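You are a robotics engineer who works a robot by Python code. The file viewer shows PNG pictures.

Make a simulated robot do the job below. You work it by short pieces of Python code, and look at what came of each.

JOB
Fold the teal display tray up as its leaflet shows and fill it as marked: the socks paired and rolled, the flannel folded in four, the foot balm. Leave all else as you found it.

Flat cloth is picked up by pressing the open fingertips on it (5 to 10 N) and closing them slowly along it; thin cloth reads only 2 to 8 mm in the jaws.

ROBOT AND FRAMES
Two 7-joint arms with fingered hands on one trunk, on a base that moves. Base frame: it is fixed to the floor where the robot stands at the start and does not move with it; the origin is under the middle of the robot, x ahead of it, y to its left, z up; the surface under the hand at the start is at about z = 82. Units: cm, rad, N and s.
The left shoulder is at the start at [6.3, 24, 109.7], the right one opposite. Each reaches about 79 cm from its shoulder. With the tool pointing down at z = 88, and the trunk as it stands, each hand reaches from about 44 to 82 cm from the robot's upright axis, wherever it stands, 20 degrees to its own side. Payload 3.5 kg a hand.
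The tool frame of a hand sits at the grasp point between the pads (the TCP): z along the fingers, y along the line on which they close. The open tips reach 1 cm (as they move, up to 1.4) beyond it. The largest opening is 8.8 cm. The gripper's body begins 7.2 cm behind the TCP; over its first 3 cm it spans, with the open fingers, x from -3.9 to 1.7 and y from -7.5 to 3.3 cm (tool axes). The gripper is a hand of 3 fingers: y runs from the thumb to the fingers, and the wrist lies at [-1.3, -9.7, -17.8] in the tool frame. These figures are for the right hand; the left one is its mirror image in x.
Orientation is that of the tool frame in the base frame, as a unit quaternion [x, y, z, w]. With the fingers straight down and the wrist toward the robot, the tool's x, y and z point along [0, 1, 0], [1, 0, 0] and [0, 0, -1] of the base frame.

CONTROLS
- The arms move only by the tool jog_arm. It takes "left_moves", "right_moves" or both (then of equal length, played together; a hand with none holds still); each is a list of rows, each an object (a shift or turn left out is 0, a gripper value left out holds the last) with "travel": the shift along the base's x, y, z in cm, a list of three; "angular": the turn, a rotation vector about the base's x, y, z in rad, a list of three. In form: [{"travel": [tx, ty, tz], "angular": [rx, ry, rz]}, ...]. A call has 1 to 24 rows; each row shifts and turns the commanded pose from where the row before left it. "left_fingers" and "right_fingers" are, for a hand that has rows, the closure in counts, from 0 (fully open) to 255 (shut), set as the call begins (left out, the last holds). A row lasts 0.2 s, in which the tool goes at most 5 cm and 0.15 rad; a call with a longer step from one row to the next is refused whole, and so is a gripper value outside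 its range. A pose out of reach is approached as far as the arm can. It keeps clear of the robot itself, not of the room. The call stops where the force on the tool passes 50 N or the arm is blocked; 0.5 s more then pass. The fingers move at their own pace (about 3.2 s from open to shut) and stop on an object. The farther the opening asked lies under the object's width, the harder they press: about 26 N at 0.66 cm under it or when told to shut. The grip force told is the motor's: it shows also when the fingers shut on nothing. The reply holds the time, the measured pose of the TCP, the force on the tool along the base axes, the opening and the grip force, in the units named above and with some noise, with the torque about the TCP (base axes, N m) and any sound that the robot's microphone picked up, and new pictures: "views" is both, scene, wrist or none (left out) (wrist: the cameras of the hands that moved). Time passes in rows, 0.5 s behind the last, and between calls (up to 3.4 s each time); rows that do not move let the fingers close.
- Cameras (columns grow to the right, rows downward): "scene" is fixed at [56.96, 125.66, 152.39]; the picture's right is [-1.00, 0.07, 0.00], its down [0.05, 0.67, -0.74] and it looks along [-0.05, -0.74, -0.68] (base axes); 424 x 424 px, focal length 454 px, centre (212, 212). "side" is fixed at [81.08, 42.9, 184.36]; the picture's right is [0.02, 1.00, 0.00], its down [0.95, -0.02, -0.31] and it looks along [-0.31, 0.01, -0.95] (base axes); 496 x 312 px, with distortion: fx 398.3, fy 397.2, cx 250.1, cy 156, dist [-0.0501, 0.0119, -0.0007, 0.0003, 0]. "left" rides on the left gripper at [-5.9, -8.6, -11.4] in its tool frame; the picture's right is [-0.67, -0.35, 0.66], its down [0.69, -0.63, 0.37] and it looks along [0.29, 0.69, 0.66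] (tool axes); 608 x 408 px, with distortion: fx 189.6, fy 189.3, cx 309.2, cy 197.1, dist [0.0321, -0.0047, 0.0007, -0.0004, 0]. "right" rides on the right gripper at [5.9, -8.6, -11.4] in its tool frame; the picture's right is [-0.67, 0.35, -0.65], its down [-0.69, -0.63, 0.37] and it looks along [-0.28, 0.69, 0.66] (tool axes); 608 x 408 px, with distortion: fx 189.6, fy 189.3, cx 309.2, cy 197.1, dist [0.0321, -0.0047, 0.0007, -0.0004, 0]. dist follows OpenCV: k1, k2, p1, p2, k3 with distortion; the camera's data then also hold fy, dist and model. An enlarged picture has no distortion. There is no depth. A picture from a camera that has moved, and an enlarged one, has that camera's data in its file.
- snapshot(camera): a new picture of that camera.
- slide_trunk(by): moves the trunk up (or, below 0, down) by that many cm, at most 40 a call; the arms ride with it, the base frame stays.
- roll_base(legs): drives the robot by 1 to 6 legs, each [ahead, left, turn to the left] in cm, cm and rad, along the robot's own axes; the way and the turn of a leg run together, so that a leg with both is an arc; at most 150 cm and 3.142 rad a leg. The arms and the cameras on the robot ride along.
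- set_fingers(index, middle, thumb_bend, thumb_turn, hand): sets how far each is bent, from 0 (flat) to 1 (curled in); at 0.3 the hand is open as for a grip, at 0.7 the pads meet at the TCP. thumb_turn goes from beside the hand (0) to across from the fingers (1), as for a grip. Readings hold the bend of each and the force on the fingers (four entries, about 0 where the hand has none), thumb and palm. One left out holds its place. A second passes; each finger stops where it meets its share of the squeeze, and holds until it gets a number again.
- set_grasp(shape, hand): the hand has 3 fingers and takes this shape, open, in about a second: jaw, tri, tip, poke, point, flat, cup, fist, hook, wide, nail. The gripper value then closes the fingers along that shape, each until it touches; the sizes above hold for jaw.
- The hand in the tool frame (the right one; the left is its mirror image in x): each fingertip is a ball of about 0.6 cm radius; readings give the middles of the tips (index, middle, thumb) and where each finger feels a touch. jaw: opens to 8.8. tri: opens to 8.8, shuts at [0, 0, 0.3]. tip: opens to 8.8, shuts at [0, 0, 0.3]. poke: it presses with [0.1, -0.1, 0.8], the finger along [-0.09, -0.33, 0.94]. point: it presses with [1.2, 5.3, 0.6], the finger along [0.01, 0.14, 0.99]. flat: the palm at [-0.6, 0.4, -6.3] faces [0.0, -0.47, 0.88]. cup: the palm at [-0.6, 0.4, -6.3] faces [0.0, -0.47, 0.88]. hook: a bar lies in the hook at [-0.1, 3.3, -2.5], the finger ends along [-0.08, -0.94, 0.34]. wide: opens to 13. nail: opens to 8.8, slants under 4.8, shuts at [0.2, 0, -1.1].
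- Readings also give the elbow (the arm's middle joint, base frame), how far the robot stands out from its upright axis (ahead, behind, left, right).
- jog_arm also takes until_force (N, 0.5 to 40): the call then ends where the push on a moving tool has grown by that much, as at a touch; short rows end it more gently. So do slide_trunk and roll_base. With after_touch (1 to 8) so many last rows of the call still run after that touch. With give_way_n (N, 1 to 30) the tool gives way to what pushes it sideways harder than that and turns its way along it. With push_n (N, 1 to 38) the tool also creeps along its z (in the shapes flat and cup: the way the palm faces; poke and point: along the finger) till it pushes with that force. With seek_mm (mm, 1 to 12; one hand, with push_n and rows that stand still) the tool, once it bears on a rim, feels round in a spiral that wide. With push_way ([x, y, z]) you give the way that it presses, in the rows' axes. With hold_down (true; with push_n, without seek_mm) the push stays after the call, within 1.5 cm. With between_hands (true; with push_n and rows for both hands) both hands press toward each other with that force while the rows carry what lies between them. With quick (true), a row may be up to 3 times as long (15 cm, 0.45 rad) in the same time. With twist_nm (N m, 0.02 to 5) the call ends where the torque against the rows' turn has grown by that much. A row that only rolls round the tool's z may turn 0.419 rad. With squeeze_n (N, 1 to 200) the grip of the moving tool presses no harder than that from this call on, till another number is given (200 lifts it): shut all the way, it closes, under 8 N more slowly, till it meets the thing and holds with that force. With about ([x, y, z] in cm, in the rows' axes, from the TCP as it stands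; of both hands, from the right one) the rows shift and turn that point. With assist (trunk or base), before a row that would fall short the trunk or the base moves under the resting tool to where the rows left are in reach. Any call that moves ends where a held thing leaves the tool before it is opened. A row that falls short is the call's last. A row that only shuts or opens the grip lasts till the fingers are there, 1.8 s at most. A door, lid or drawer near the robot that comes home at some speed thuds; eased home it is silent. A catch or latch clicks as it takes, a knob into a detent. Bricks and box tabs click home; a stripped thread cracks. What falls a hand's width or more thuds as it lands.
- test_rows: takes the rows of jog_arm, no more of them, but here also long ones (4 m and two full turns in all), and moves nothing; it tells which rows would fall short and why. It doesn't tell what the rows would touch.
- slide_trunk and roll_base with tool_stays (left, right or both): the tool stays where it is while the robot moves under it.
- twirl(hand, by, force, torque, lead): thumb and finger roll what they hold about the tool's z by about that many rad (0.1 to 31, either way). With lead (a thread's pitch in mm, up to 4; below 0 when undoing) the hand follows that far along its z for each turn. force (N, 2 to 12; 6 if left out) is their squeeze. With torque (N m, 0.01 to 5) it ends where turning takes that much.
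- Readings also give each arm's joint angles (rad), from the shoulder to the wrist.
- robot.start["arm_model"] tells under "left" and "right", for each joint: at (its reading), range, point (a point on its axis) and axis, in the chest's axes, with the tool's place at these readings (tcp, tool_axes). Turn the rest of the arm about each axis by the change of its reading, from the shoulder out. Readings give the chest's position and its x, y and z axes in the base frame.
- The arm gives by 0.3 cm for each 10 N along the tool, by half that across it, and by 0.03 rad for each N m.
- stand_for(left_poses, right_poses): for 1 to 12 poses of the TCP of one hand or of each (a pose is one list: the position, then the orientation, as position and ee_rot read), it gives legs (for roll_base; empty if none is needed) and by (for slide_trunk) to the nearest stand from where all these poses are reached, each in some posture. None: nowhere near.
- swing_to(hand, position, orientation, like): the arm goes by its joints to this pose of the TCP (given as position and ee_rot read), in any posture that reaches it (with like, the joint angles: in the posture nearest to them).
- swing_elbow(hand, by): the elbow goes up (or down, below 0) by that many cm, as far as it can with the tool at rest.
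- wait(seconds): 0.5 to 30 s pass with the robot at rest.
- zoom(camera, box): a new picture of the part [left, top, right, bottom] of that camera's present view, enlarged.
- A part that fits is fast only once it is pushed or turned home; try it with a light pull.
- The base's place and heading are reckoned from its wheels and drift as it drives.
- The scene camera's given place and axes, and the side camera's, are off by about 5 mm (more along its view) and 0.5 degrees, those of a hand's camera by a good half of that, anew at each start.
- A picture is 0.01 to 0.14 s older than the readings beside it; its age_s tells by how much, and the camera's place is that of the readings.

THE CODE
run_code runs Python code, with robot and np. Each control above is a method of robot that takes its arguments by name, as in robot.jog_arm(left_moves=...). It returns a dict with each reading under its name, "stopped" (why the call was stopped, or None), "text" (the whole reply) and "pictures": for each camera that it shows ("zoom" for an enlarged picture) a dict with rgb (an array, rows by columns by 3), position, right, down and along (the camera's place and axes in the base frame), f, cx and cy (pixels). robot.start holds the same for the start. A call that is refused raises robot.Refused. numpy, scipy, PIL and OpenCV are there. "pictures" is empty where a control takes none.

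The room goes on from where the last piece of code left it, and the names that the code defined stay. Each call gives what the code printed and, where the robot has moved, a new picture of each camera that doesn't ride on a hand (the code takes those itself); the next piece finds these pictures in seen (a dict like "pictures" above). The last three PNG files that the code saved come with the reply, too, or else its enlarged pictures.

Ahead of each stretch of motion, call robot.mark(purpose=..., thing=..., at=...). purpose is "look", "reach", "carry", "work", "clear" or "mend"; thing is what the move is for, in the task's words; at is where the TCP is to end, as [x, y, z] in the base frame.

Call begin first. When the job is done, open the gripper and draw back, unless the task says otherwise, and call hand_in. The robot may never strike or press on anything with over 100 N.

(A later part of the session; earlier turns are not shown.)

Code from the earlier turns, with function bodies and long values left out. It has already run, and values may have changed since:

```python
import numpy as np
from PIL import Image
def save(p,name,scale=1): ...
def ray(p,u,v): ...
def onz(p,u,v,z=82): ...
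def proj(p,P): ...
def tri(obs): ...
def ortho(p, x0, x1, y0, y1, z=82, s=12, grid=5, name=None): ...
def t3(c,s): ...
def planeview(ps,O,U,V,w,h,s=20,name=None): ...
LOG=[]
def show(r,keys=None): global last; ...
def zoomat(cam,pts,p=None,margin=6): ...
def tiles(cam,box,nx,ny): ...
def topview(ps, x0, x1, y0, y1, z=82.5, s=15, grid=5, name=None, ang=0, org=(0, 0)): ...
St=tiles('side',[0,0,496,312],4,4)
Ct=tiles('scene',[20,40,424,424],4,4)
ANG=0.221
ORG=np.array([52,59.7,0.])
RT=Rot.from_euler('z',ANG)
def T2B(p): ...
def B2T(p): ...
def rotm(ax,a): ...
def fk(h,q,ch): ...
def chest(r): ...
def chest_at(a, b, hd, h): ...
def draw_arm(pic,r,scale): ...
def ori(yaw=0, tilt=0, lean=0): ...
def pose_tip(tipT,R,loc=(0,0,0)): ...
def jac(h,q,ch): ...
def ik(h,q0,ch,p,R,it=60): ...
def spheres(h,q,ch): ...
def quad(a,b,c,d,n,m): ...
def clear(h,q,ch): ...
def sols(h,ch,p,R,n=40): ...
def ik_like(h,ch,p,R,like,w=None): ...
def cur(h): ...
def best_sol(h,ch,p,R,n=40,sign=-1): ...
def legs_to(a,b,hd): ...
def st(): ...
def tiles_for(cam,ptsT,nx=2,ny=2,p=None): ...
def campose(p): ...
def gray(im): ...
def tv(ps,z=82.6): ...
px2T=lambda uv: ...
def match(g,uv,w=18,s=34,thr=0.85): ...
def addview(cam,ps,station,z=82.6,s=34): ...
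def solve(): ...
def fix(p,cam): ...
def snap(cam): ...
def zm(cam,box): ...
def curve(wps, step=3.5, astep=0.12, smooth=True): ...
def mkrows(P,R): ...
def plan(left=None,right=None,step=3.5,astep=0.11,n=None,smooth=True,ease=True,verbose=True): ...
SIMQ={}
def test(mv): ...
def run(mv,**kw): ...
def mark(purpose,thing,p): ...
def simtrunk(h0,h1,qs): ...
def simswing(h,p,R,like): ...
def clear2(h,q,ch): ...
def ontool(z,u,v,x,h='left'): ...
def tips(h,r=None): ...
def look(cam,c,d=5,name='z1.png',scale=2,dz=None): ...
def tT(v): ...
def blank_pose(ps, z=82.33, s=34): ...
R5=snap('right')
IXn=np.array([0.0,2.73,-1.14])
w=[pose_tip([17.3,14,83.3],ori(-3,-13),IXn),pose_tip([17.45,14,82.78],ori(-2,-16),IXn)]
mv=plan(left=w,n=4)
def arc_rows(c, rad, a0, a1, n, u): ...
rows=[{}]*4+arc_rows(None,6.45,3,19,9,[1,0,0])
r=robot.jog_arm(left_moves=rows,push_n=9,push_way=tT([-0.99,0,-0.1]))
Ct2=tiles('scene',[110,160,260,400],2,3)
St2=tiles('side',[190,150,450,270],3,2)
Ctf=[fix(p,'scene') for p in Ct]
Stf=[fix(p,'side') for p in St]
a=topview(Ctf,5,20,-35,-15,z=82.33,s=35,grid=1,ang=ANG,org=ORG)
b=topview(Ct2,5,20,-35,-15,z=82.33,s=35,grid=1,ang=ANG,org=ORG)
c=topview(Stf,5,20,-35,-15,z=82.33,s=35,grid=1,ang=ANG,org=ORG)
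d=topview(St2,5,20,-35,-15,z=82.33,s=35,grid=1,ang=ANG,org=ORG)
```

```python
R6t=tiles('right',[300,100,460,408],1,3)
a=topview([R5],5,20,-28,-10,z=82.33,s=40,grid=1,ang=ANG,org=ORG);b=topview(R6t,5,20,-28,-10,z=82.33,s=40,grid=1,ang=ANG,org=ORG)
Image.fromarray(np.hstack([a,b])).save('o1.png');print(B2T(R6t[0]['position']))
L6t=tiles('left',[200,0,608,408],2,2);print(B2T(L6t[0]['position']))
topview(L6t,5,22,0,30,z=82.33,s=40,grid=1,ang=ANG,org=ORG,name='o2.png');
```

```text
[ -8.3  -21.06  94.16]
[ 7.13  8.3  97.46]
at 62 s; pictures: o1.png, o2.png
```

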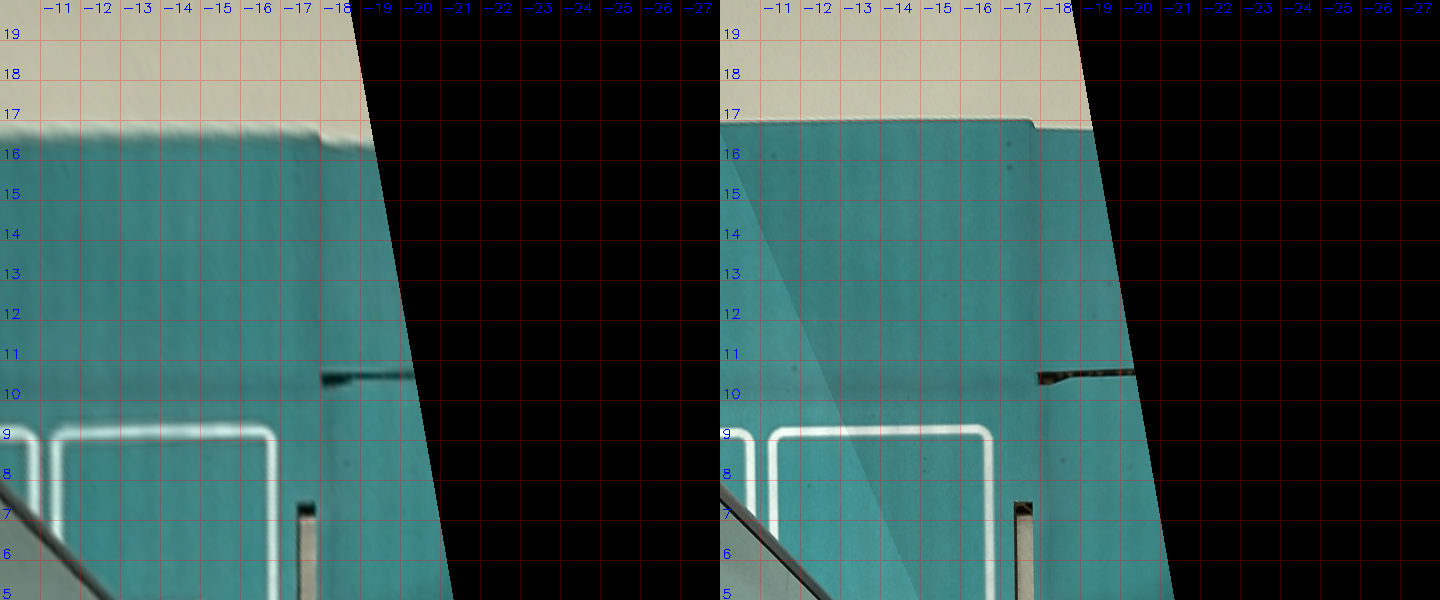

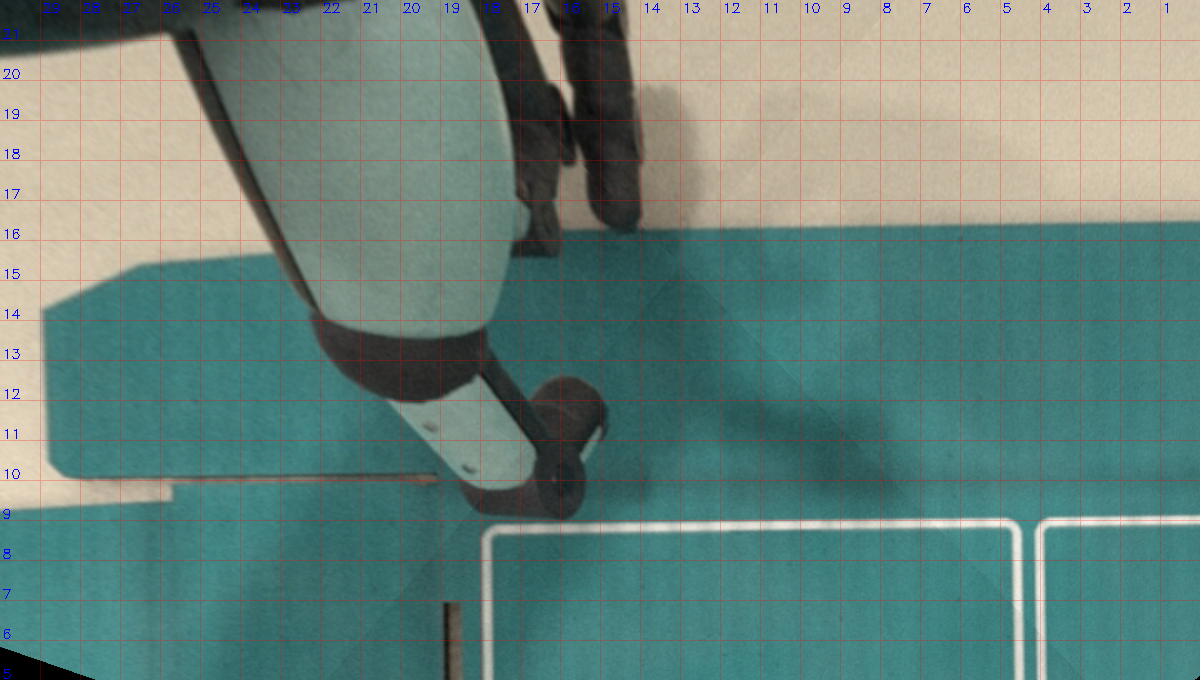

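```python
IXn=np.array([-0.1,2.68,-1.1])
w=[pose_tip([17.0,14,83.7],ori(-2,-16),IXn),pose_tip([17.15,14,82.68],ori(-2,-16),IXn)]
mark('mend','teal display tray',w[-1][0])
r=run(plan(left=w,n=4,verbose=False));print(tips('left'),r['left_finger forces'])
mark('work','teal display tray',cur('left')[0]+tT([-1.5,0,3]))
r=robot.jog_arm(left_moves=[{}]*2+[{'travel':tT([-0.2,0,0])}]*4,push_n=3);show(r);print(tips('left'),r['left_finger forces'],r['left_fingertips'])
rows=[{}]*3+arc_rows(None,6.45,5,30,10,[1,0,0])
r=robot.jog_arm(left_moves=rows,push_n=9,push_way=tT([-0.98,0,-0.2]));show(r);print(tips('left'),r['left_finger forces'],r['left_fingertips'])
look('left',[15.5,14,85.5],2,'z1.png');look('scene',[14.5,22,84],6,'z2.png');print(blank_pose(tiles('side',[230,110,400,230],2,2)))
```

```text
t 63.3 stopped None
  left [62.87, 76.66, 82.4] [0.631, 0.763, -0.108, -0.089] F [0.7, -1.6, -0.9] w 4.13 gf 0.1 elb [29.7, 79.5, 99.1]
  right [53.0, 46.86, 83.07] [-0.064, 0.998, 0.017, 0.002] F [-0.5, -2.9, 25.3] w 7.8 gf 0.0 elb [39.7, 13.5, 94.4]
   right_still pressing with 26
   right_touch [None, [-0.88, 5.31, 0.9], [0.37, -5.27, 0.55]]
   left joints allow a turn about the tool's z of [0.524, -0.698]
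 robot T [-60.92  -5.28] -0.036 trunk [-10.0, 35.5]
  left T [14.32 14.16 82.4 ] q [ 1.68  0.7  -0.9   0.75  1.64 -1.64  0.87] elbT [-17.42  24.21  99.1 ] (2.5, 'upper', 'stand')
  right T [ -1.84 -12.75  83.07] q [ 1.47  0.79 -0.82  1.48  2.12 -1.49 -0.2 ] elbT [-22.13 -42.38  94.4 ] (3.1, 'upper', 'stand')
[[17.11 13.88 82.69]
 [15.21 14.75 86.24]
 [12.1  14.12 84.31]] [0.0, 0.0, 0.0, 0.1, 0.0, 0.0]
t 65.0 stopped None
  left [62.07, 76.49, 82.32] [0.631, 0.763, -0.106, -0.086] F [5.7, 0.3, 2.6] w 4.37 gf 0.1 elb [28.9, 80.9, 98.7]
  right [53.01, 46.88, 83.04] [-0.063, 0.998, 0.015, 0.002] F [0.3, -1.8, 25.1] w 7.75 gf 0.0 elb [39.7, 13.5, 94.5]
   left_touch [[-0.21, 2.82, -0.68], None, None]
   right_still pressing with 26
   right_touch [None, [-0.8, 5.18, 0.9], [0.35, -5.33, 0.61]]
   left joints allow a turn about the tool's z of [0.524, -0.873]
[[16.53 14.08 82.61]
 [14.37 14.77 86.16]
 [11.27 14.13 84.21]] [7.0, 0.0, 0.1, 0.0, 0.0, 0.0] [[0.0, 2.83, -1.1], [0.61, -0.23, -3.93], [-0.12, -2.66, -1.22]]
t 68.0 stopped None
  left [60.48, 76.14, 84.67] [0.631, 0.763, -0.108, -0.088] F [2.0, 1.4, -3.8] w 4.29 gf 0.0 elb [28.1, 82.5, 99.4]
  right [52.94, 46.89, 83.07] [-0.064, 0.998, 0.016, 0.002] F [-1.5, -2.8, 25.4] w 7.8 gf 0.0 elb [39.7, 13.5, 94.4]
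   right_still pressing with 26
   right_touch [None, [-0.82, 5.35, 0.91], [0.44, -5.25, 0.61]]
   left joints allow a turn about the tool's z of [0.873, -1.047]
[[14.78 14.09 85.  ]
 [12.76 14.77 88.51]
 [ 9.65 14.14 86.58]] [0.0, 0.1, 0.0, 0.0, 0.0, 0.0] [[0.0, 2.7, -1.12], [0.61, -0.23, -3.93], [-0.12, -2.66, -1.22]]
(array([-0.35,  0.18]), np.float64(0.9996325959196574), 35, np.float64(0.035711160822985866))
at 70 s; pictures: scene, side, z1.png, z2.png
```

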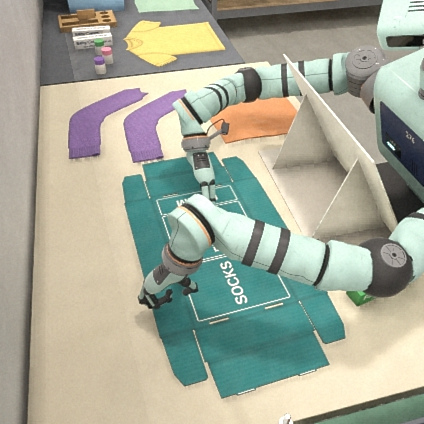

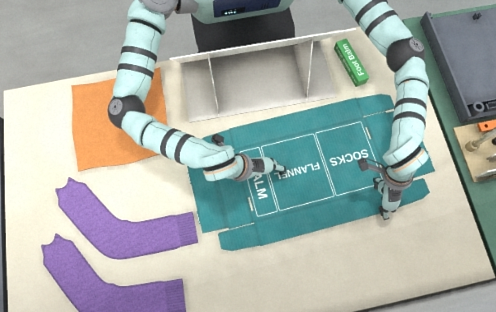

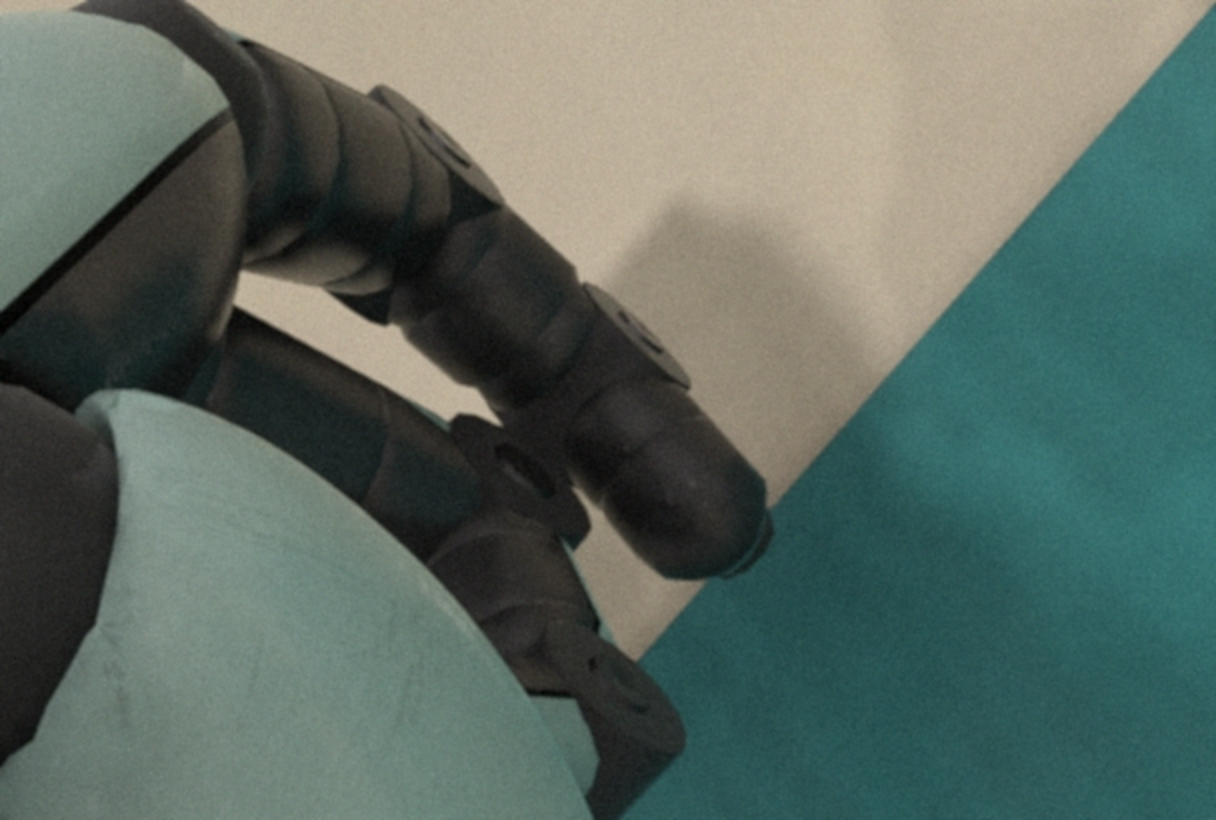

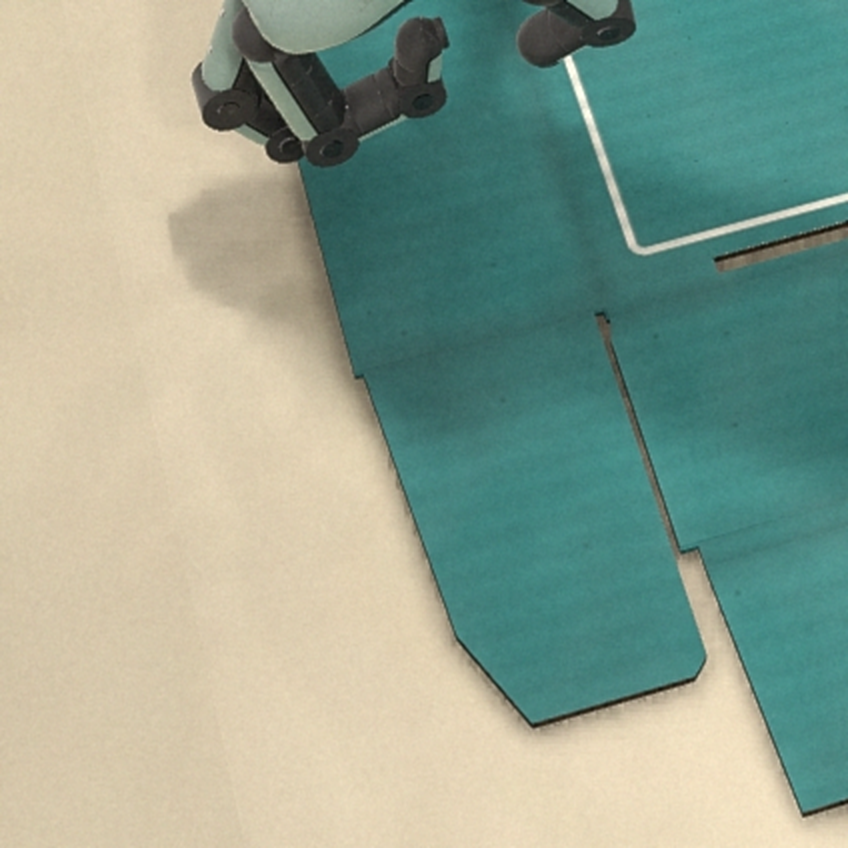

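```python
R6t=tiles('right',[300,100,460,408],1,3)
b=topview(R6t,5,20,-22,-4,z=82.33,s=50,grid=1,ang=ANG,org=ORG,name='o1.png')
for r in LOG[-3:]: print(r['text'][:1500]);print('--')
```

```text
t: 63.3
left_position: [62.87, 76.66, 82.4]
left_ee_rot: [0.631, 0.763, -0.108, -0.089]
left_ft_force: [0.7, -1.6, -0.9]
left_wrist_torque: [0.17, 0.22, -0.05]
left_grip_width: 4.13
left_finger_force: 0.1
left_shape: nail
left_bend: [0.6, 0.93, 0.38, 1.0]
left_finger forces: [0.0, 0.0, 0.0, 0.1, 0.0, 0.0]
left_fingertips: [[-0.2, 2.61, -1.05], [0.61, -0.23, -3.93], [-0.12, -2.66, -1.22]]
left_joint angles: [1.684, 0.702, -0.901, 0.754, 1.635, -1.642, 0.867]
left_elbow: [29.7, 79.5, 99.1]
right_position: [53.0, 46.86, 83.07]
right_ee_rot: [-0.064, 0.998, 0.017, 0.002]
right_ft_force: [-0.5, -2.9, 25.3]
right_still pressing with: 26
right_wrist_torque: [0.29, -0.09, 0.17]
right_grip_width: 7.8
right_finger_force: 0.0
right_shape: jaw
right_bend: [0.3, 0.3, 0.38, 0.97]
right_finger forces: [0.0, 16.4, 0.0, 0.0, 13.4, 0.0]
right_fingertips: [[0.46, 4.96, 0.18], [-0.95, 5.01, 0.26], [0.06, -4.8, 0.04]]
right_touch: [-, [-0.88, 5.31, 0.9], [0.37, -5.27, 0.55]]
right_joint angles: [1.47, 0.794, -0.819, 1.48, 2.122, -1.492, -0.195]
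right_elbow: [39.7, 13.5, 94.4]
left joints allow a turn about the tool's z of: [0.524, -0.698]
trunk travel left (down, up): [-10.0, 35.5]
robot x, y, heading: [-6.28, 41.19, 0.185]
stands out: [81.0, 26.0, 38.0, 43.0]
chest position: [0.7, 42.4, 100.85]
chest axes: [[0.9291, 0.1742, -0.3261], [-0.1842, 0.9829, 0.0002], [0.3206, 0.0599, 0.9453]]
--
t: 65.0
left_position: [62.07, 76.49, 82.32]
left_ee_rot: [0.631, 0.763, -0.106, -0.086]
left_ft_force: [5.7, 0.3, 2.6]
left_wrist_torque: [0.02, 0.24, -0.06]
left_grip_width: 4.37
left_finger_force: 0.1
left_shape: nail
left_bend: [0.57, 0.93, 0.38, 1.0]
left_finger forces: [7.0, 0.0, 0.1, 0.0, 0.0, 0.0]
left_fingertips: [[0.0, 2.83, -1.1], [0.61, -0.23, -3.93], [-0.12, -2.66, -1.22]]
left_touch: [[-0.21, 2.82, -0.68], -, -]
left_joint angles: [1.653, 0.744, -0.901, 0.86, 1.641, -1.656, 0.927]
left_elbow: [28.9, 80.9, 98.7]
right_position: [53.01, 46.88, 83.04]
right_ee_rot: [-0.063, 0.998, 0.015, 0.002]
right_ft_force: [0.3, -1.8, 25.1]
right_still pressing with: 26
right_wrist_torque: [0.24, -0.09, 0.18]
right_grip_width: 7.75
right_finger_force: 0.0
right_shape: jaw
right_bend: [0.3, 0.3, 0.38, 0.97]
right_finger forces: [0.0, 15.2, 0.0, 0.0, 14.0, 0.1]
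right_fingertips: [[0.46, 4.96, 0.18], [-0.95, 5.01, 0.26], [0.06, -4.8, 0.04]]
right_touch: [-, [-0.8, 5.18, 0.9], [0.35, -5.33, 0.61]]
right_joint angles: [1.471, 0.792, -0.82, 1.478, 2.121, -1.494, -0.194]
right_elbow: [39.7, 13.5, 94.5]
left joints allow a turn about the tool's z of: [0.524, -0.873]
trunk travel left (down, up): [-10.0, 35.5]
robot x, y, heading: [-6.28, 41.19, 0.185]
stands out: [80.0, 26.0, 40.0, 43.0]
chest position: [0.69, 42.4, 100.86]
chest axes: [[0.9292, 0.1743, -0.3259], [-0.1842, 0.9829, 0.0002], [0.3203, 0.0598, 0.9454]]
--
t: 68.0
left_position: [60.48, 76.14, 84.67]
left_ee_rot: [0.631, 0.763, -0.108, -0.088]
left_ft_force: [2.0, 1.4, -3.8]
left_wrist_torque: [-0.05, 0.34, -0.28]
left_grip_width: 4.29
left_finger_force: 0.0
left_shape: nail
left_bend: [0.59, 0.93, 0.38, 1.0]
left_finger forces: [0.0, 0.1, 0.0, 0.0, 0.0, 0.0]
left_fingertips: [[0.0, 2.7, -1.12], [0.61, -0.23, -3.93], [-0.12, -2.66, -1.22]]
left_joint angles: [1.655, 0.808, -0.892, 0.993, 1.698, -1.747, 1.03]
left_elbow: [28.1, 82.5, 99.4]
right_position: [52.94, 46.89, 83.07]
right_ee_rot: [-0.064, 0.998, 0.016, 0.002]
right_ft_force: [-1.5, -2.8, 25.4]
right_still pressing with: 26
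right_wrist_torque: [0.34, -0.07, 0.29]
right_grip_width: 7.8
right_finger_force: 0.0
right_shape: jaw
right_bend: [0.3, 0.3, 0.38, 0.97]
right_finger forces: [0.0, 16.4, 0.0, 0.0, 13.1, 0.0]
right_fingertips: [[0.46, 4.96, 0.18], [-0.95, 5.01, 0.26], [-0.06, -4.78, 0.04]]
right_touch: [-, [-0.82, 5.35, 0.91], [0.44, -5.25, 0.61]]
right_joint angles: [1.47, 0.794, -0.819, 1.48, 2.124, -1.494, -0.199]
right_elbow: [39.7, 13.5, 94.4]
left joints allow a turn about the tool's z of: [0.873, -1.047]
trunk travel left (down, up): [-10.0, 35.5]
robot x, y, heading: [-6.28, 41.19, 0.185]
stands out: [79.0, 26.0, 42.0, 43.0]
chest position: [0.67, 42.42, 100.86]
chest axes: [[0.9293, 0.1742, -0.3258], [-0.1842, 0.9829, 0.0], [0.3202, 0.06, 0.9455]]
--
at 72 s; pictures: o1.png
```

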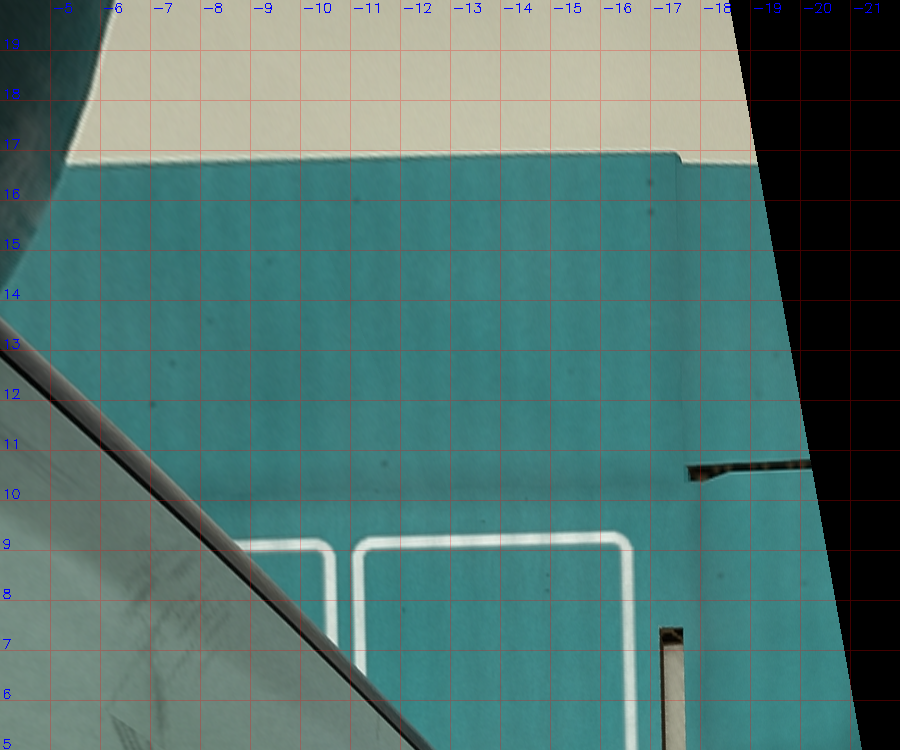

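```python
IXo=np.array([-0.11,4.86,0.21])
def tippath(h,loc,pts,oris):
    P=[];Rr=[]
    for t,o in zip(pts,oris):
        p,R=pose_tip(t,o,loc);P.append(p);Rr.append(R)
    return mkrows(np.array(P),np.array(Rr))
mark('work','teal display tray',cur('right')[0])
r=robot.jog_arm(right_moves=[{}]*3,push_n=35,hold_down=True);show(r)
w=[pose_tip([17.3,11.5,85.6],ori(-4,-8),IXo),pose_tip([17.3,10.5,84.6],ori(-4,-5),IXo),pose_tip([17.25,10.5,82.8],ori(-4,-5),IXo)]
mv=plan(left=w,n=10);print(clear2('left',SIMQ['left'],chest(last)))
q,e=ik('left',SIMQ['left'],chest(last),*pose_tip([16.4,10.5,83.5],ori(-4,-24),IXo));print(q,e,clear2('left',q,chest(last)))
mark('mend','teal display tray',w[-1][0])
r=run(mv,left_fingers=0);print(tips('left'),r['left_finger forces'],r['left_fingertips'])
look('scene',[16.5,10.5,84],3,'z2.png');look('left',[16.5,10.5,83],2,'z1.png');
```

```text
t 73.0 stopped None
  left [60.39, 76.18, 84.65] [0.631, 0.763, -0.108, -0.087] F [1.7, 1.0, -3.9] w 4.29 gf 0.0 elb [28.1, 82.4, 99.4]
  right [52.88, 46.92, 83.07] [-0.064, 0.998, 0.015, 0.003] F [-1.0, -1.8, 35.8] w 7.8 gf 0.1 elb [39.7, 13.6, 94.4]
   left_mean force [1.71, 1.15, -3.83]
   right_mean force [-0.71, -1.13, 32.17]
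   right_still pressing with 35
   right_touch [None, [-0.67, 5.31, 0.91], [0.24, -5.29, 0.68]]
   right joints allow a turn about the tool's z of [2.967, -1.222]
 sim left 10 rows; worst (4.1, 'palm', 'table', 10) margin 0.96 err 0.02 q [ 1.58  0.83 -0.9   1.21  1.48 -1.55  1.1 ] elb [-19.22  28.57  97.73]
(4.7, 'upper')
[ 1.81  0.59 -0.93  0.58  1.8  -1.85  0.89] 0.004982377945972562 (0.0, 'upper')
t 75.5 stopped None
  left [61.7, 73.12, 83.55] [0.651, 0.757, -0.034, -0.031] F [1.7, 0.3, -1.3] w 8.09 gf 0.1 elb [27.2, 83.51, 97.5]
  right [52.93, 46.94, 83.04] [-0.064, 0.998, 0.016, 0.003] F [-0.2, -0.8, 34.5] w 7.77 gf 0.1 elb [39.7, 13.5, 94.4]
   right_still pressing with 35
   right_touch [None, [-0.72, 5.28, 0.93], [0.24, -5.28, 0.59]]
   left joints allow a turn about the tool's z of [1.047, -1.222]
 robot T [-60.92  -5.28] -0.036 trunk [-10.0, 35.5]
  left T [12.41 10.97 83.55] q [ 1.58  0.83 -0.9   1.21  1.48 -1.56  1.1 ] elbT [-18.98  28.67  97.5 ] (4.3, 'palm', 'table')
  right T [ -1.89 -12.65  83.04] q [ 1.47  0.79 -0.82  1.48  2.12 -1.49 -0.2 ] elbT [-22.13 -42.38  94.4 ] (3.1, 'upper', 'stand')
[[17.12 10.48 82.89]
 [12.58 11.56 87.49]
 [ 7.3  11.31 83.97]] [0.1, 0.0, 0.0, 0.0, 0.0, 0.1] [[-0.15, 4.78, 0.22], [0.61, -0.23, -3.93], [-0.02, -5.13, 0.05]]
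at 76 s; pictures: scene, side, z2.png, z1.png
```

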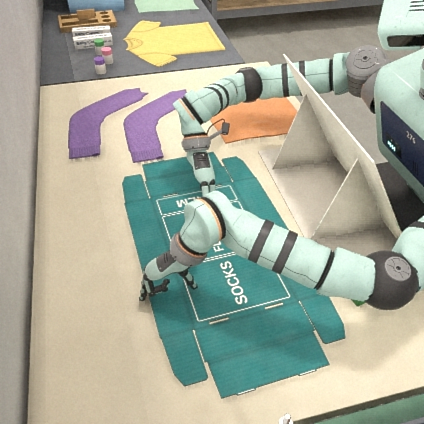

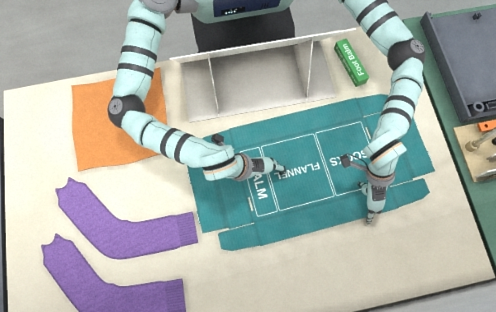

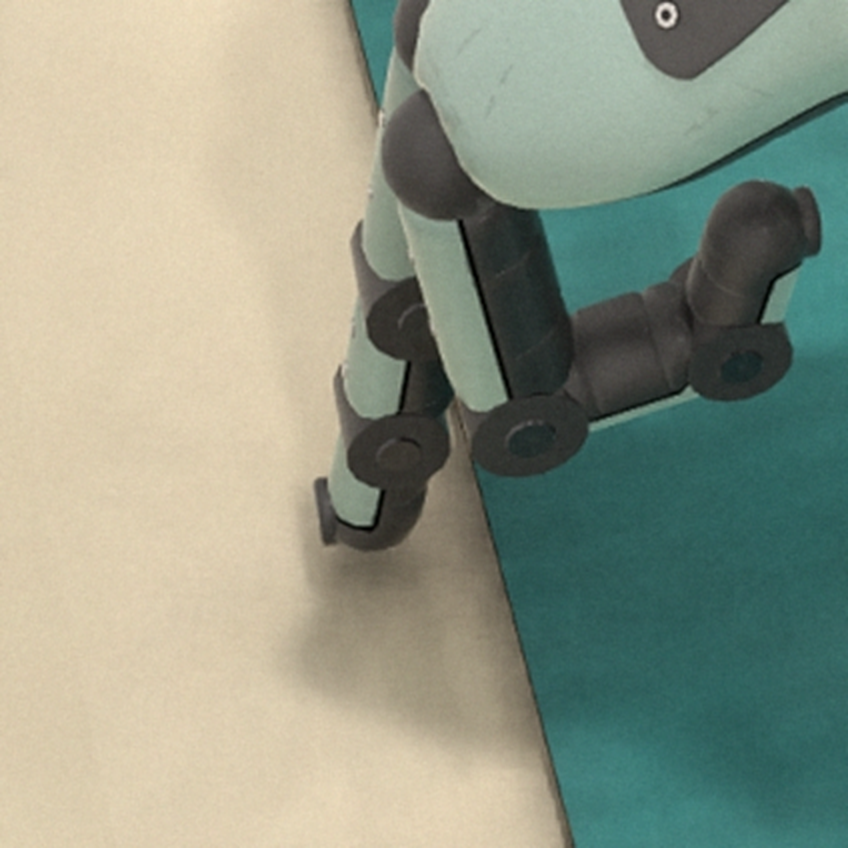

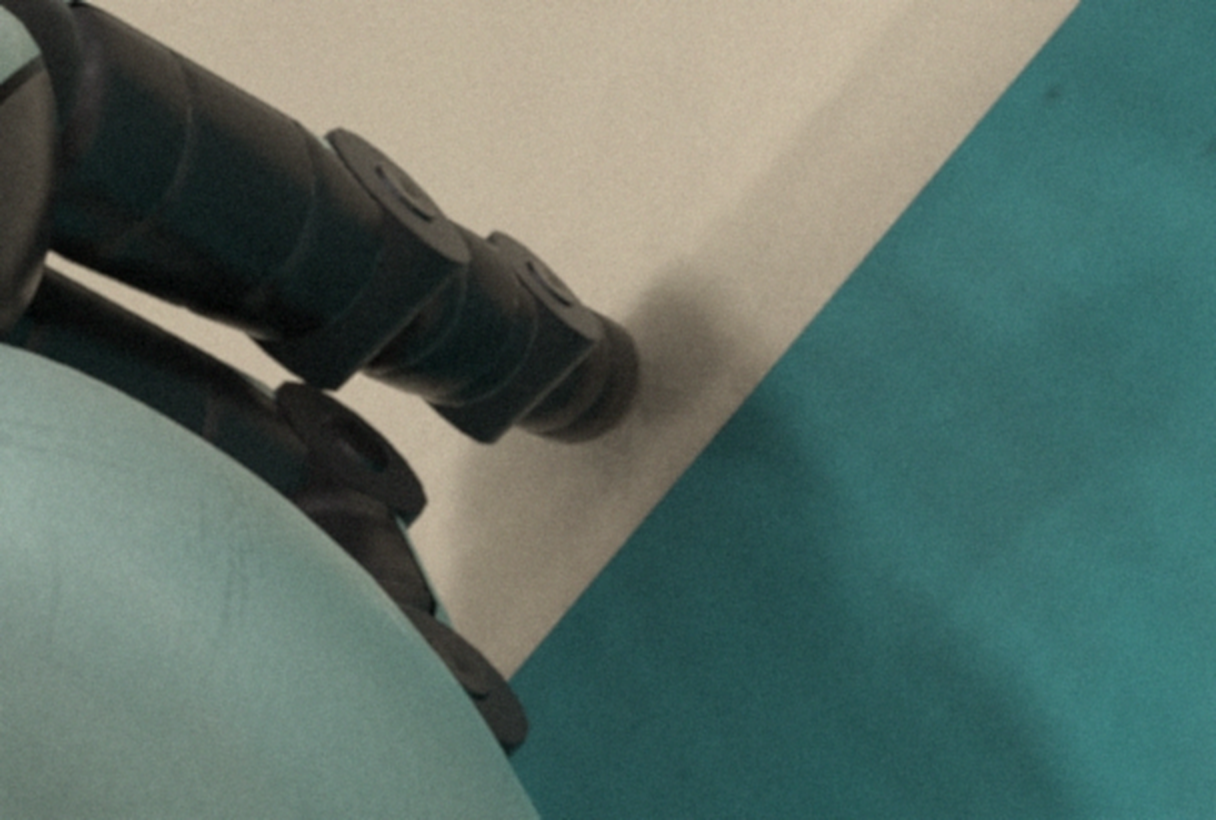

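```python
IXo=np.array([-0.12,4.82,0.21])
mark('work','teal display tray',cur('left')[0]+tT([-0.6,0,2]))
r=robot.jog_arm(left_moves=[{'travel':tT([0,0,-0.12])}]*2+[{}]+[{'travel':tT([-0.2,0,0])}]*3,push_n=3);show(r);print(tips('left'),r['left_finger forces'],r['left_fingertips'])
def arcpts(a0,a1,n,rad,u,c=(0,0,0)):
    t=np.radians(np.linspace(a0,a1,n+1));rad=np.linspace(*rad,n+1)[:,None] if np.ndim(rad) else rad
    return np.array(c,float)+rad*(np.cos(t)[:,None]*np.array(u,float)+np.sin(t)[:,None]*np.array([0,0,1.]))
n=6
rows=[{}]*3+tippath('left',IXo,arcpts(4,12,n,6.7,[1,0,0]),[ori(-4,t) for t in np.linspace(-5,-19,n+1)])
r=robot.jog_arm(left_moves=rows,push_n=10,push_way=tT([-1,0,0]));show(r);print(tips('left'),r['left_finger forces'],r['left_fingertips'],r['left_wrist_torque'])
z=look('scene',[16,10.5,84],2.5,'z2.png')
```

```text
t 77.9 stopped None
  left [61.13, 72.96, 83.04] [0.652, 0.757, -0.033, -0.029] F [3.9, 0.5, 0.4] w 8.16 gf 0.0 elb [26.8, 84.0, 97.2]
  right [52.9, 46.93, 83.06] [-0.064, 0.998, 0.016, 0.003] F [-0.5, -1.0, 35.0] w 7.8 gf 0.1 elb [39.7, 13.6, 94.4]
   left_touch [[-0.04, 4.99, 0.53], None, None]
   right_still pressing with 35
   right_touch [None, [-0.79, 5.24, 0.89], [0.28, -5.31, 0.64]]
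   left joints allow a turn about the tool's z of [1.047, -1.396]
[[16.77 10.58 82.43]
 [11.97 11.53 86.98]
 [ 6.71 11.29 83.44]] [2.3, 0.0, 0.1, 0.0, 0.0, 0.0] [[0.0, 5.0, 0.17], [0.61, -0.23, -3.93], [-0.02, -5.13, 0.05]]
t 80.3 stopped None
  left [60.54, 72.91, 84.99] [0.643, 0.747, -0.126, -0.11] F [1.5, 1.0, -3.2] w 8.01 gf 0.1 elb [29.5, 79.9, 99.9]
  right [52.91, 46.97, 83.05] [-0.064, 0.998, 0.014, 0.003] F [-0.2, 0.1, 34.6] w 7.77 gf 0.0 elb [39.7, 13.6, 94.4]
   right_still pressing with 35
   right_touch [None, [-0.73, 5.19, 0.9], [0.39, -5.39, 0.6]]
   left joints allow a turn about the tool's z of [0.698, -0.873]
[[15.63 10.61 83.19]
 [12.35 11.54 88.78]
 [ 6.38 11.34 86.64]] [0.0, 0.0, 0.0, 0.1, 0.1, 0.0] [[-0.09, 4.77, 0.24], [0.61, -0.23, -3.93], [-0.02, -5.13, 0.05]] [0.0, 0.33, -0.25]
at 80 s; pictures: scene, side, z2.png
```

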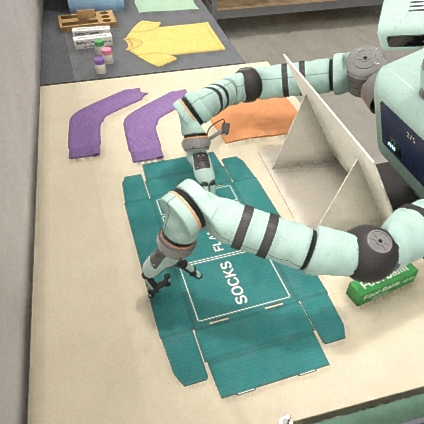

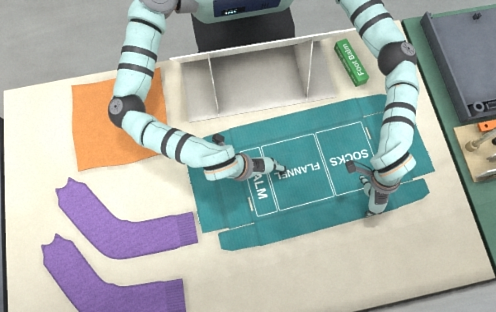

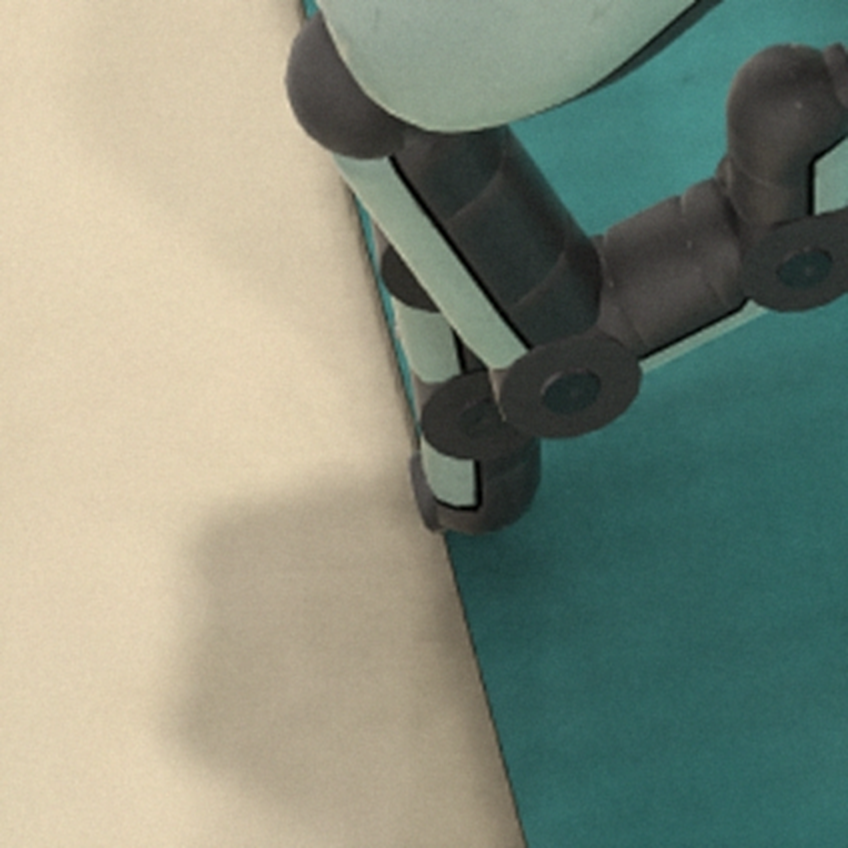

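```python
print(blank_pose(tiles('side',[230,110,400,230],2,2)))
w=[pose_tip([16.7,10.5,83.3],ori(-4,-11),IXo),pose_tip([17.0,10.5,82.55],ori(-4,-5),IXo)]
mark('mend','teal display tray',w[-1][0])
r=run(plan(left=w,n=4,verbose=False));print(tips('left'),r['left_finger forces'])
def brief(r,h='left'):
    LOG.append(r);globals()['last']=r
    print('t',r['t'],r['stopped'],'tip',tips(h)[0],tips(h)[2],'F',RT.inv().apply(r[h+'_ft_force']),'ff',r[h+'_finger forces'],'touch',r.get(h+'_touch'),'ft',r[h+'_fingertips'][0],'otherF',RT.inv().apply(r[('right' if h=='left' else 'left')+'_ft_force']),[k for k in r if 'still' in k or 'sound' in k])
mark('work','teal display tray',cur('left')[0]+tT([-0.6,0,2]))
r=robot.jog_arm(left_moves=[{}]*3,push_n=3);brief(r)
r=robot.jog_arm(left_moves=[{}]*7,push_n=10,push_way=tT([-1,0,0]),hold_down=True);brief(r)
ang=3;til=-5
for k in range(5):
    n=2;t2=max(til-4,-19)
    rows=tippath('left',IXo,arcpts(ang,ang+3,n,6.7,[1,0,0]),[ori(-4,t) for t in np.linspace(til,t2,n+1)])
    r=robot.jog_arm(left_moves=rows,push_n=10,push_way=tT([-1,0,0]),hold_down=True);brief(r)
    ang+=3;til=t2
    if r['left_finger forces'][0]<2:break
z=look('scene',[16,10.5,84],2.5,'z2.png')
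```

```text
(array([-0.35,  0.18]), np.float64(1.0027943000157316), 34, np.float64(0.036662450901742805))
t 84.9 stopped None
  left [61.65, 72.96, 83.14] [0.651, 0.758, -0.033, -0.028] F [1.7, -0.7, 0.6] w 8.09 gf 0.0 elb [27.1, 83.6, 97.3]
  right [52.91, 46.93, 83.05] [-0.064, 0.998, 0.017, 0.003] F [-0.6, -0.3, 34.5] w 7.8 gf 0.0 elb [39.7, 13.5, 94.4]
   left_touch [[-0.01, 4.97, 0.69], None, None]
   right_still pressing with 35
   right_touch [None, [-0.68, 5.32, 0.89], [0.2, -5.3, 0.6]]
   left joints allow a turn about the tool's z of [1.047, -1.222]
 robot T [-60.92  -5.28] -0.036 trunk [-10.0, 35.5]
  left T [12.32 10.82 83.14] q [ 1.57  0.83 -0.9   1.22  1.47 -1.55  1.11] elbT [-19.06  28.78  97.3 ] (3.9, 'palm', 'table')
  right T [ -1.91 -12.66  83.05] q [ 1.47  0.79 -0.82  1.48  2.12 -1.49 -0.2 ] elbT [-22.13 -42.38  94.4 ] (3.1, 'upper', 'stand')
[[17.21 10.57 82.53]
 [12.47 11.43 87.07]
 [ 7.22 11.16 83.53]] [0.9, 0.1, 0.0, 0.0, 0.1, 0.0]
t 86.0 None tip [17.26 10.48 82.52] [ 7.19 11.15 83.39] F [ 0.32 -0.38  2.9 ] ff [3.3, 0.1, 0.0, 0.0, 0.0, 0.1] touch [[0.01, 5.13, 0.5], None, None] ft [0.01, 5.0, 0.07] otherF [-0.09 -0.39 34.  ] ['right_still pressing with']
t 88.0 None tip [16.49 10.47 82.51] [ 6.72 11.21 83.45] F [ 4.43 -0.79  4.1 ] ff [5.4, 0.0, 0.0, 0.0, 0.0, 0.1] touch [[-0.29, 5.21, 0.74], None, None] ft [-0.11, 4.71, 0.22] otherF [-0.31 -0.03 33.9 ] ['left_still pressing with', 'right_still pressing with']
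t 88.9 None tip [15.52 10.61 82.8 ] [ 6.56 11.19 84.43] F [4.22 0.08 0.6 ] ff [4.3, 0.0, 0.1, 0.0, 0.1, 0.0] touch [[-0.16, 4.21, 0.81], None, None] ft [-0.02, 3.99, 0.34] otherF [ 0.6   0.38 34.  ] ['left_still pressing with', 'right_still pressing with']
t 89.9 None tip [15.59 10.63 82.77] [ 6.57 11.2  85.28] F [ 4.91  1.77 -3.8 ] ff [4.4, 0.1, 0.0, 0.0, 0.0, 0.1] touch [[-0.29, 4.64, 0.89], None, None] ft [0.03, 4.24, 0.47] otherF [-1.28 -1.15 34.9 ] ['left_still pressing with', 'right_still pressing with']
t 90.8 None tip [14.94 10.58 83.37] [ 6.39 11.18 86.35] F [ 0.71  1.79 -3.4 ] ff [0.0, 0.1, 0.1, 0.1, 0.0, 0.1] touch None ft [-0.07, 3.94, 0.42] otherF [-1.26 -0.13 34.8 ] ['left_still pressing with', 'right_still pressing with']
at 91 s; pictures: scene, side, z2.png
```

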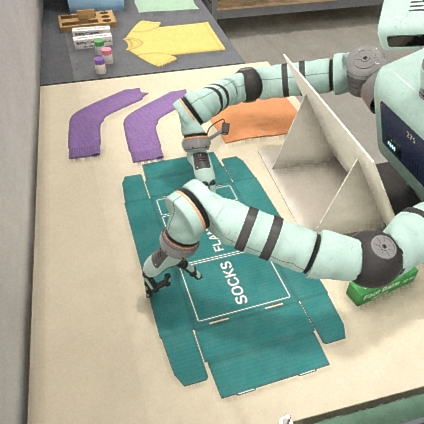

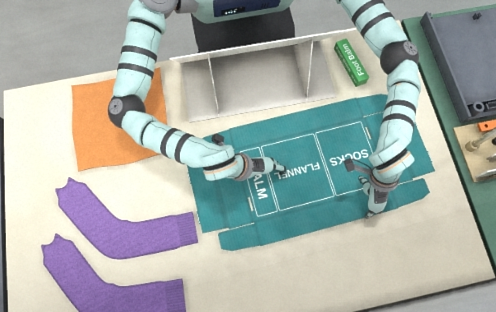

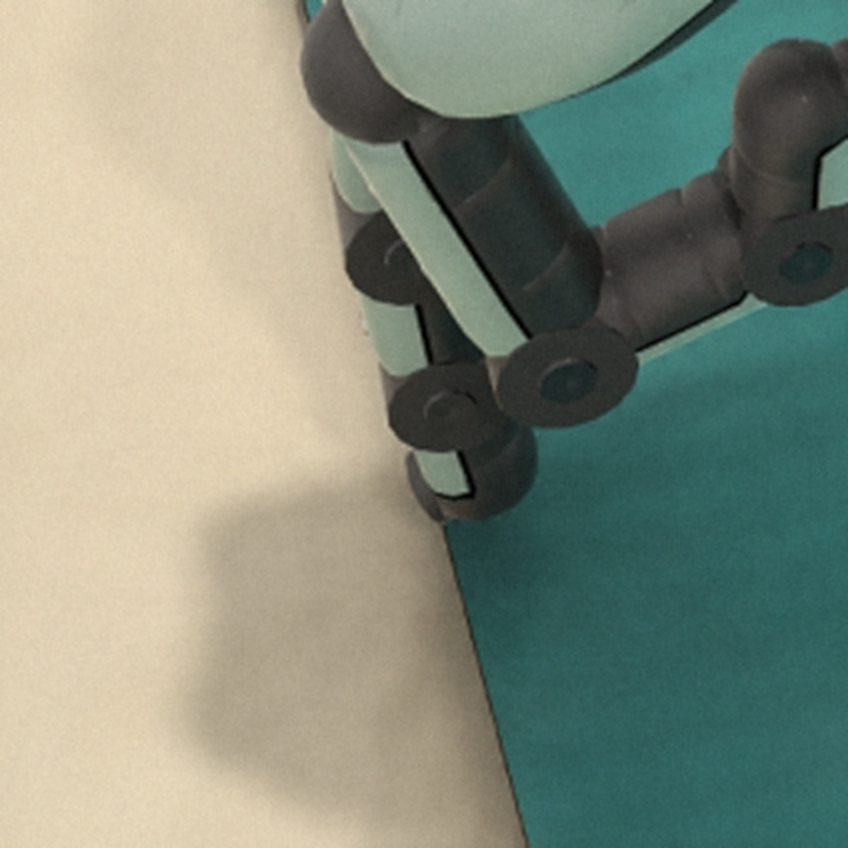

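```python
print(last['left_bend'],last['left_grip_width'])
BP=blank_pose(tiles('side',[230,110,400,230],2,2));print(BP)
w=[pose_tip([12.6,11,86.0],ori(1,-3))]
mark('mend','teal display tray',w[-1][0])
r=run(plan(left=w,n=4,verbose=False))
r=robot.set_grasp(shape='jaw',hand='left');brief(r)
w=[pose_tip([12.75,11,84.0],ori(1,0,3))]
r=run(plan(left=w,n=4,verbose=False),left_fingers=61);print(tips('left'),r['left_fingertips'],r['left_bend'])
z=look('scene',[12.7,11,84.5],4.5,'z2.png')
L6t=tiles('left',[200,0,608,408],2,2)
topview(L6t,3,22,0,24,z=82.33,s=40,grid=1,ang=ANG,org=ORG,name='o2.png');
```

```text
[0.39, 0.93, 0.34, 0.97] 7.49
(array([-0.36,  0.18]), np.float64(1.023218593372411), 29, np.float64(0.08207867347595155))
t 94.7 stopped None
  left [60.37, 72.84, 86.05] [0.62, 0.784, -0.023, -0.017] F [-1.0, 0.6, -2.7] w 8.27 gf 0.0 elb [26.5, 84.7, 98.6]
  right [52.9, 46.96, 83.04] [-0.064, 0.998, 0.013, 0.004] F [-1.1, 0.6, 34.2] w 7.75 gf 0.1 elb [39.7, 13.61, 94.5]
   right_still pressing with 35
   right_touch [None, [-0.71, 5.19, 0.88], [0.28, -5.39, 0.56]]
   left joints allow a turn about the tool's z of [1.396, -1.396]
 robot T [-60.92  -5.27] -0.036 trunk [-10.0, 35.5]
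  left T [11.05 10.99 86.05] q [ 1.59  0.88 -0.9   1.34  1.49 -1.65  1.29] elbT [-19.4   29.98  98.6 ] (5.5, 'upper', 'stand')
  right T [ -1.91 -12.63  83.04] q [ 1.47  0.79 -0.82  1.48  2.12 -1.5  -0.2 ] elbT [-22.1  -42.27  94.5 ] (3.1, 'upper', 'stand')
t 95.6 None tip [15.9  10.54 85.57] [ 5.93 10.88 86.31] F [-0.72  0.88 -2.8 ] ff [0.1, 0.0, 0.0, 0.1, 0.0, 0.0] touch None ft [-0.47, 4.87, 0.19] otherF [-0.98  0.22 34.  ] ['right_still pressing with']
t 96.9 stopped None
  left [62.09, 73.18, 83.96] [0.616, 0.787, 0.019, -0.021] F [-1.8, 0.8, -0.8] w 6.53 gf 0.0 elb [27.1, 83.7, 97.5]
  right [52.91, 46.9, 83.07] [-0.064, 0.998, 0.018, 0.003] F [-1.1, -1.5, 34.5] w 7.8 gf 0.1 elb [39.7, 13.5, 94.4]
   right_still pressing with 35
   right_touch [None, [-0.75, 5.35, 0.97], [0.35, -5.36, 0.59]]
   left joints allow a turn about the tool's z of [1.222, -1.222]
 robot T [-60.92  -5.28] -0.036 trunk [-10.0, 35.5]
  left T [12.8  10.94 83.96] q [ 1.57  0.84 -0.93  1.29  1.35 -1.58  1.27] elbT [-19.03  28.87  97.5 ] (4.8, 'upper', 'stand')
  right T [ -1.92 -12.69  83.07] q [ 1.47  0.79 -0.82  1.48  2.12 -1.49 -0.2 ] elbT [-22.13 -42.38  94.4 ] (3.1, 'upper', 'stand')
[[16.71 10.59 83.59]
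 [16.79 11.89 83.66]
 [ 8.72 10.76 83.79]] [[-0.46, 3.9, 0.36], [0.84, 4.01, 0.36], [-0.1, -4.08, 0.15]] [0.4, 0.4, 0.41, 0.98]
at 98 s; pictures: scene, side, z2.png, o2.png
```

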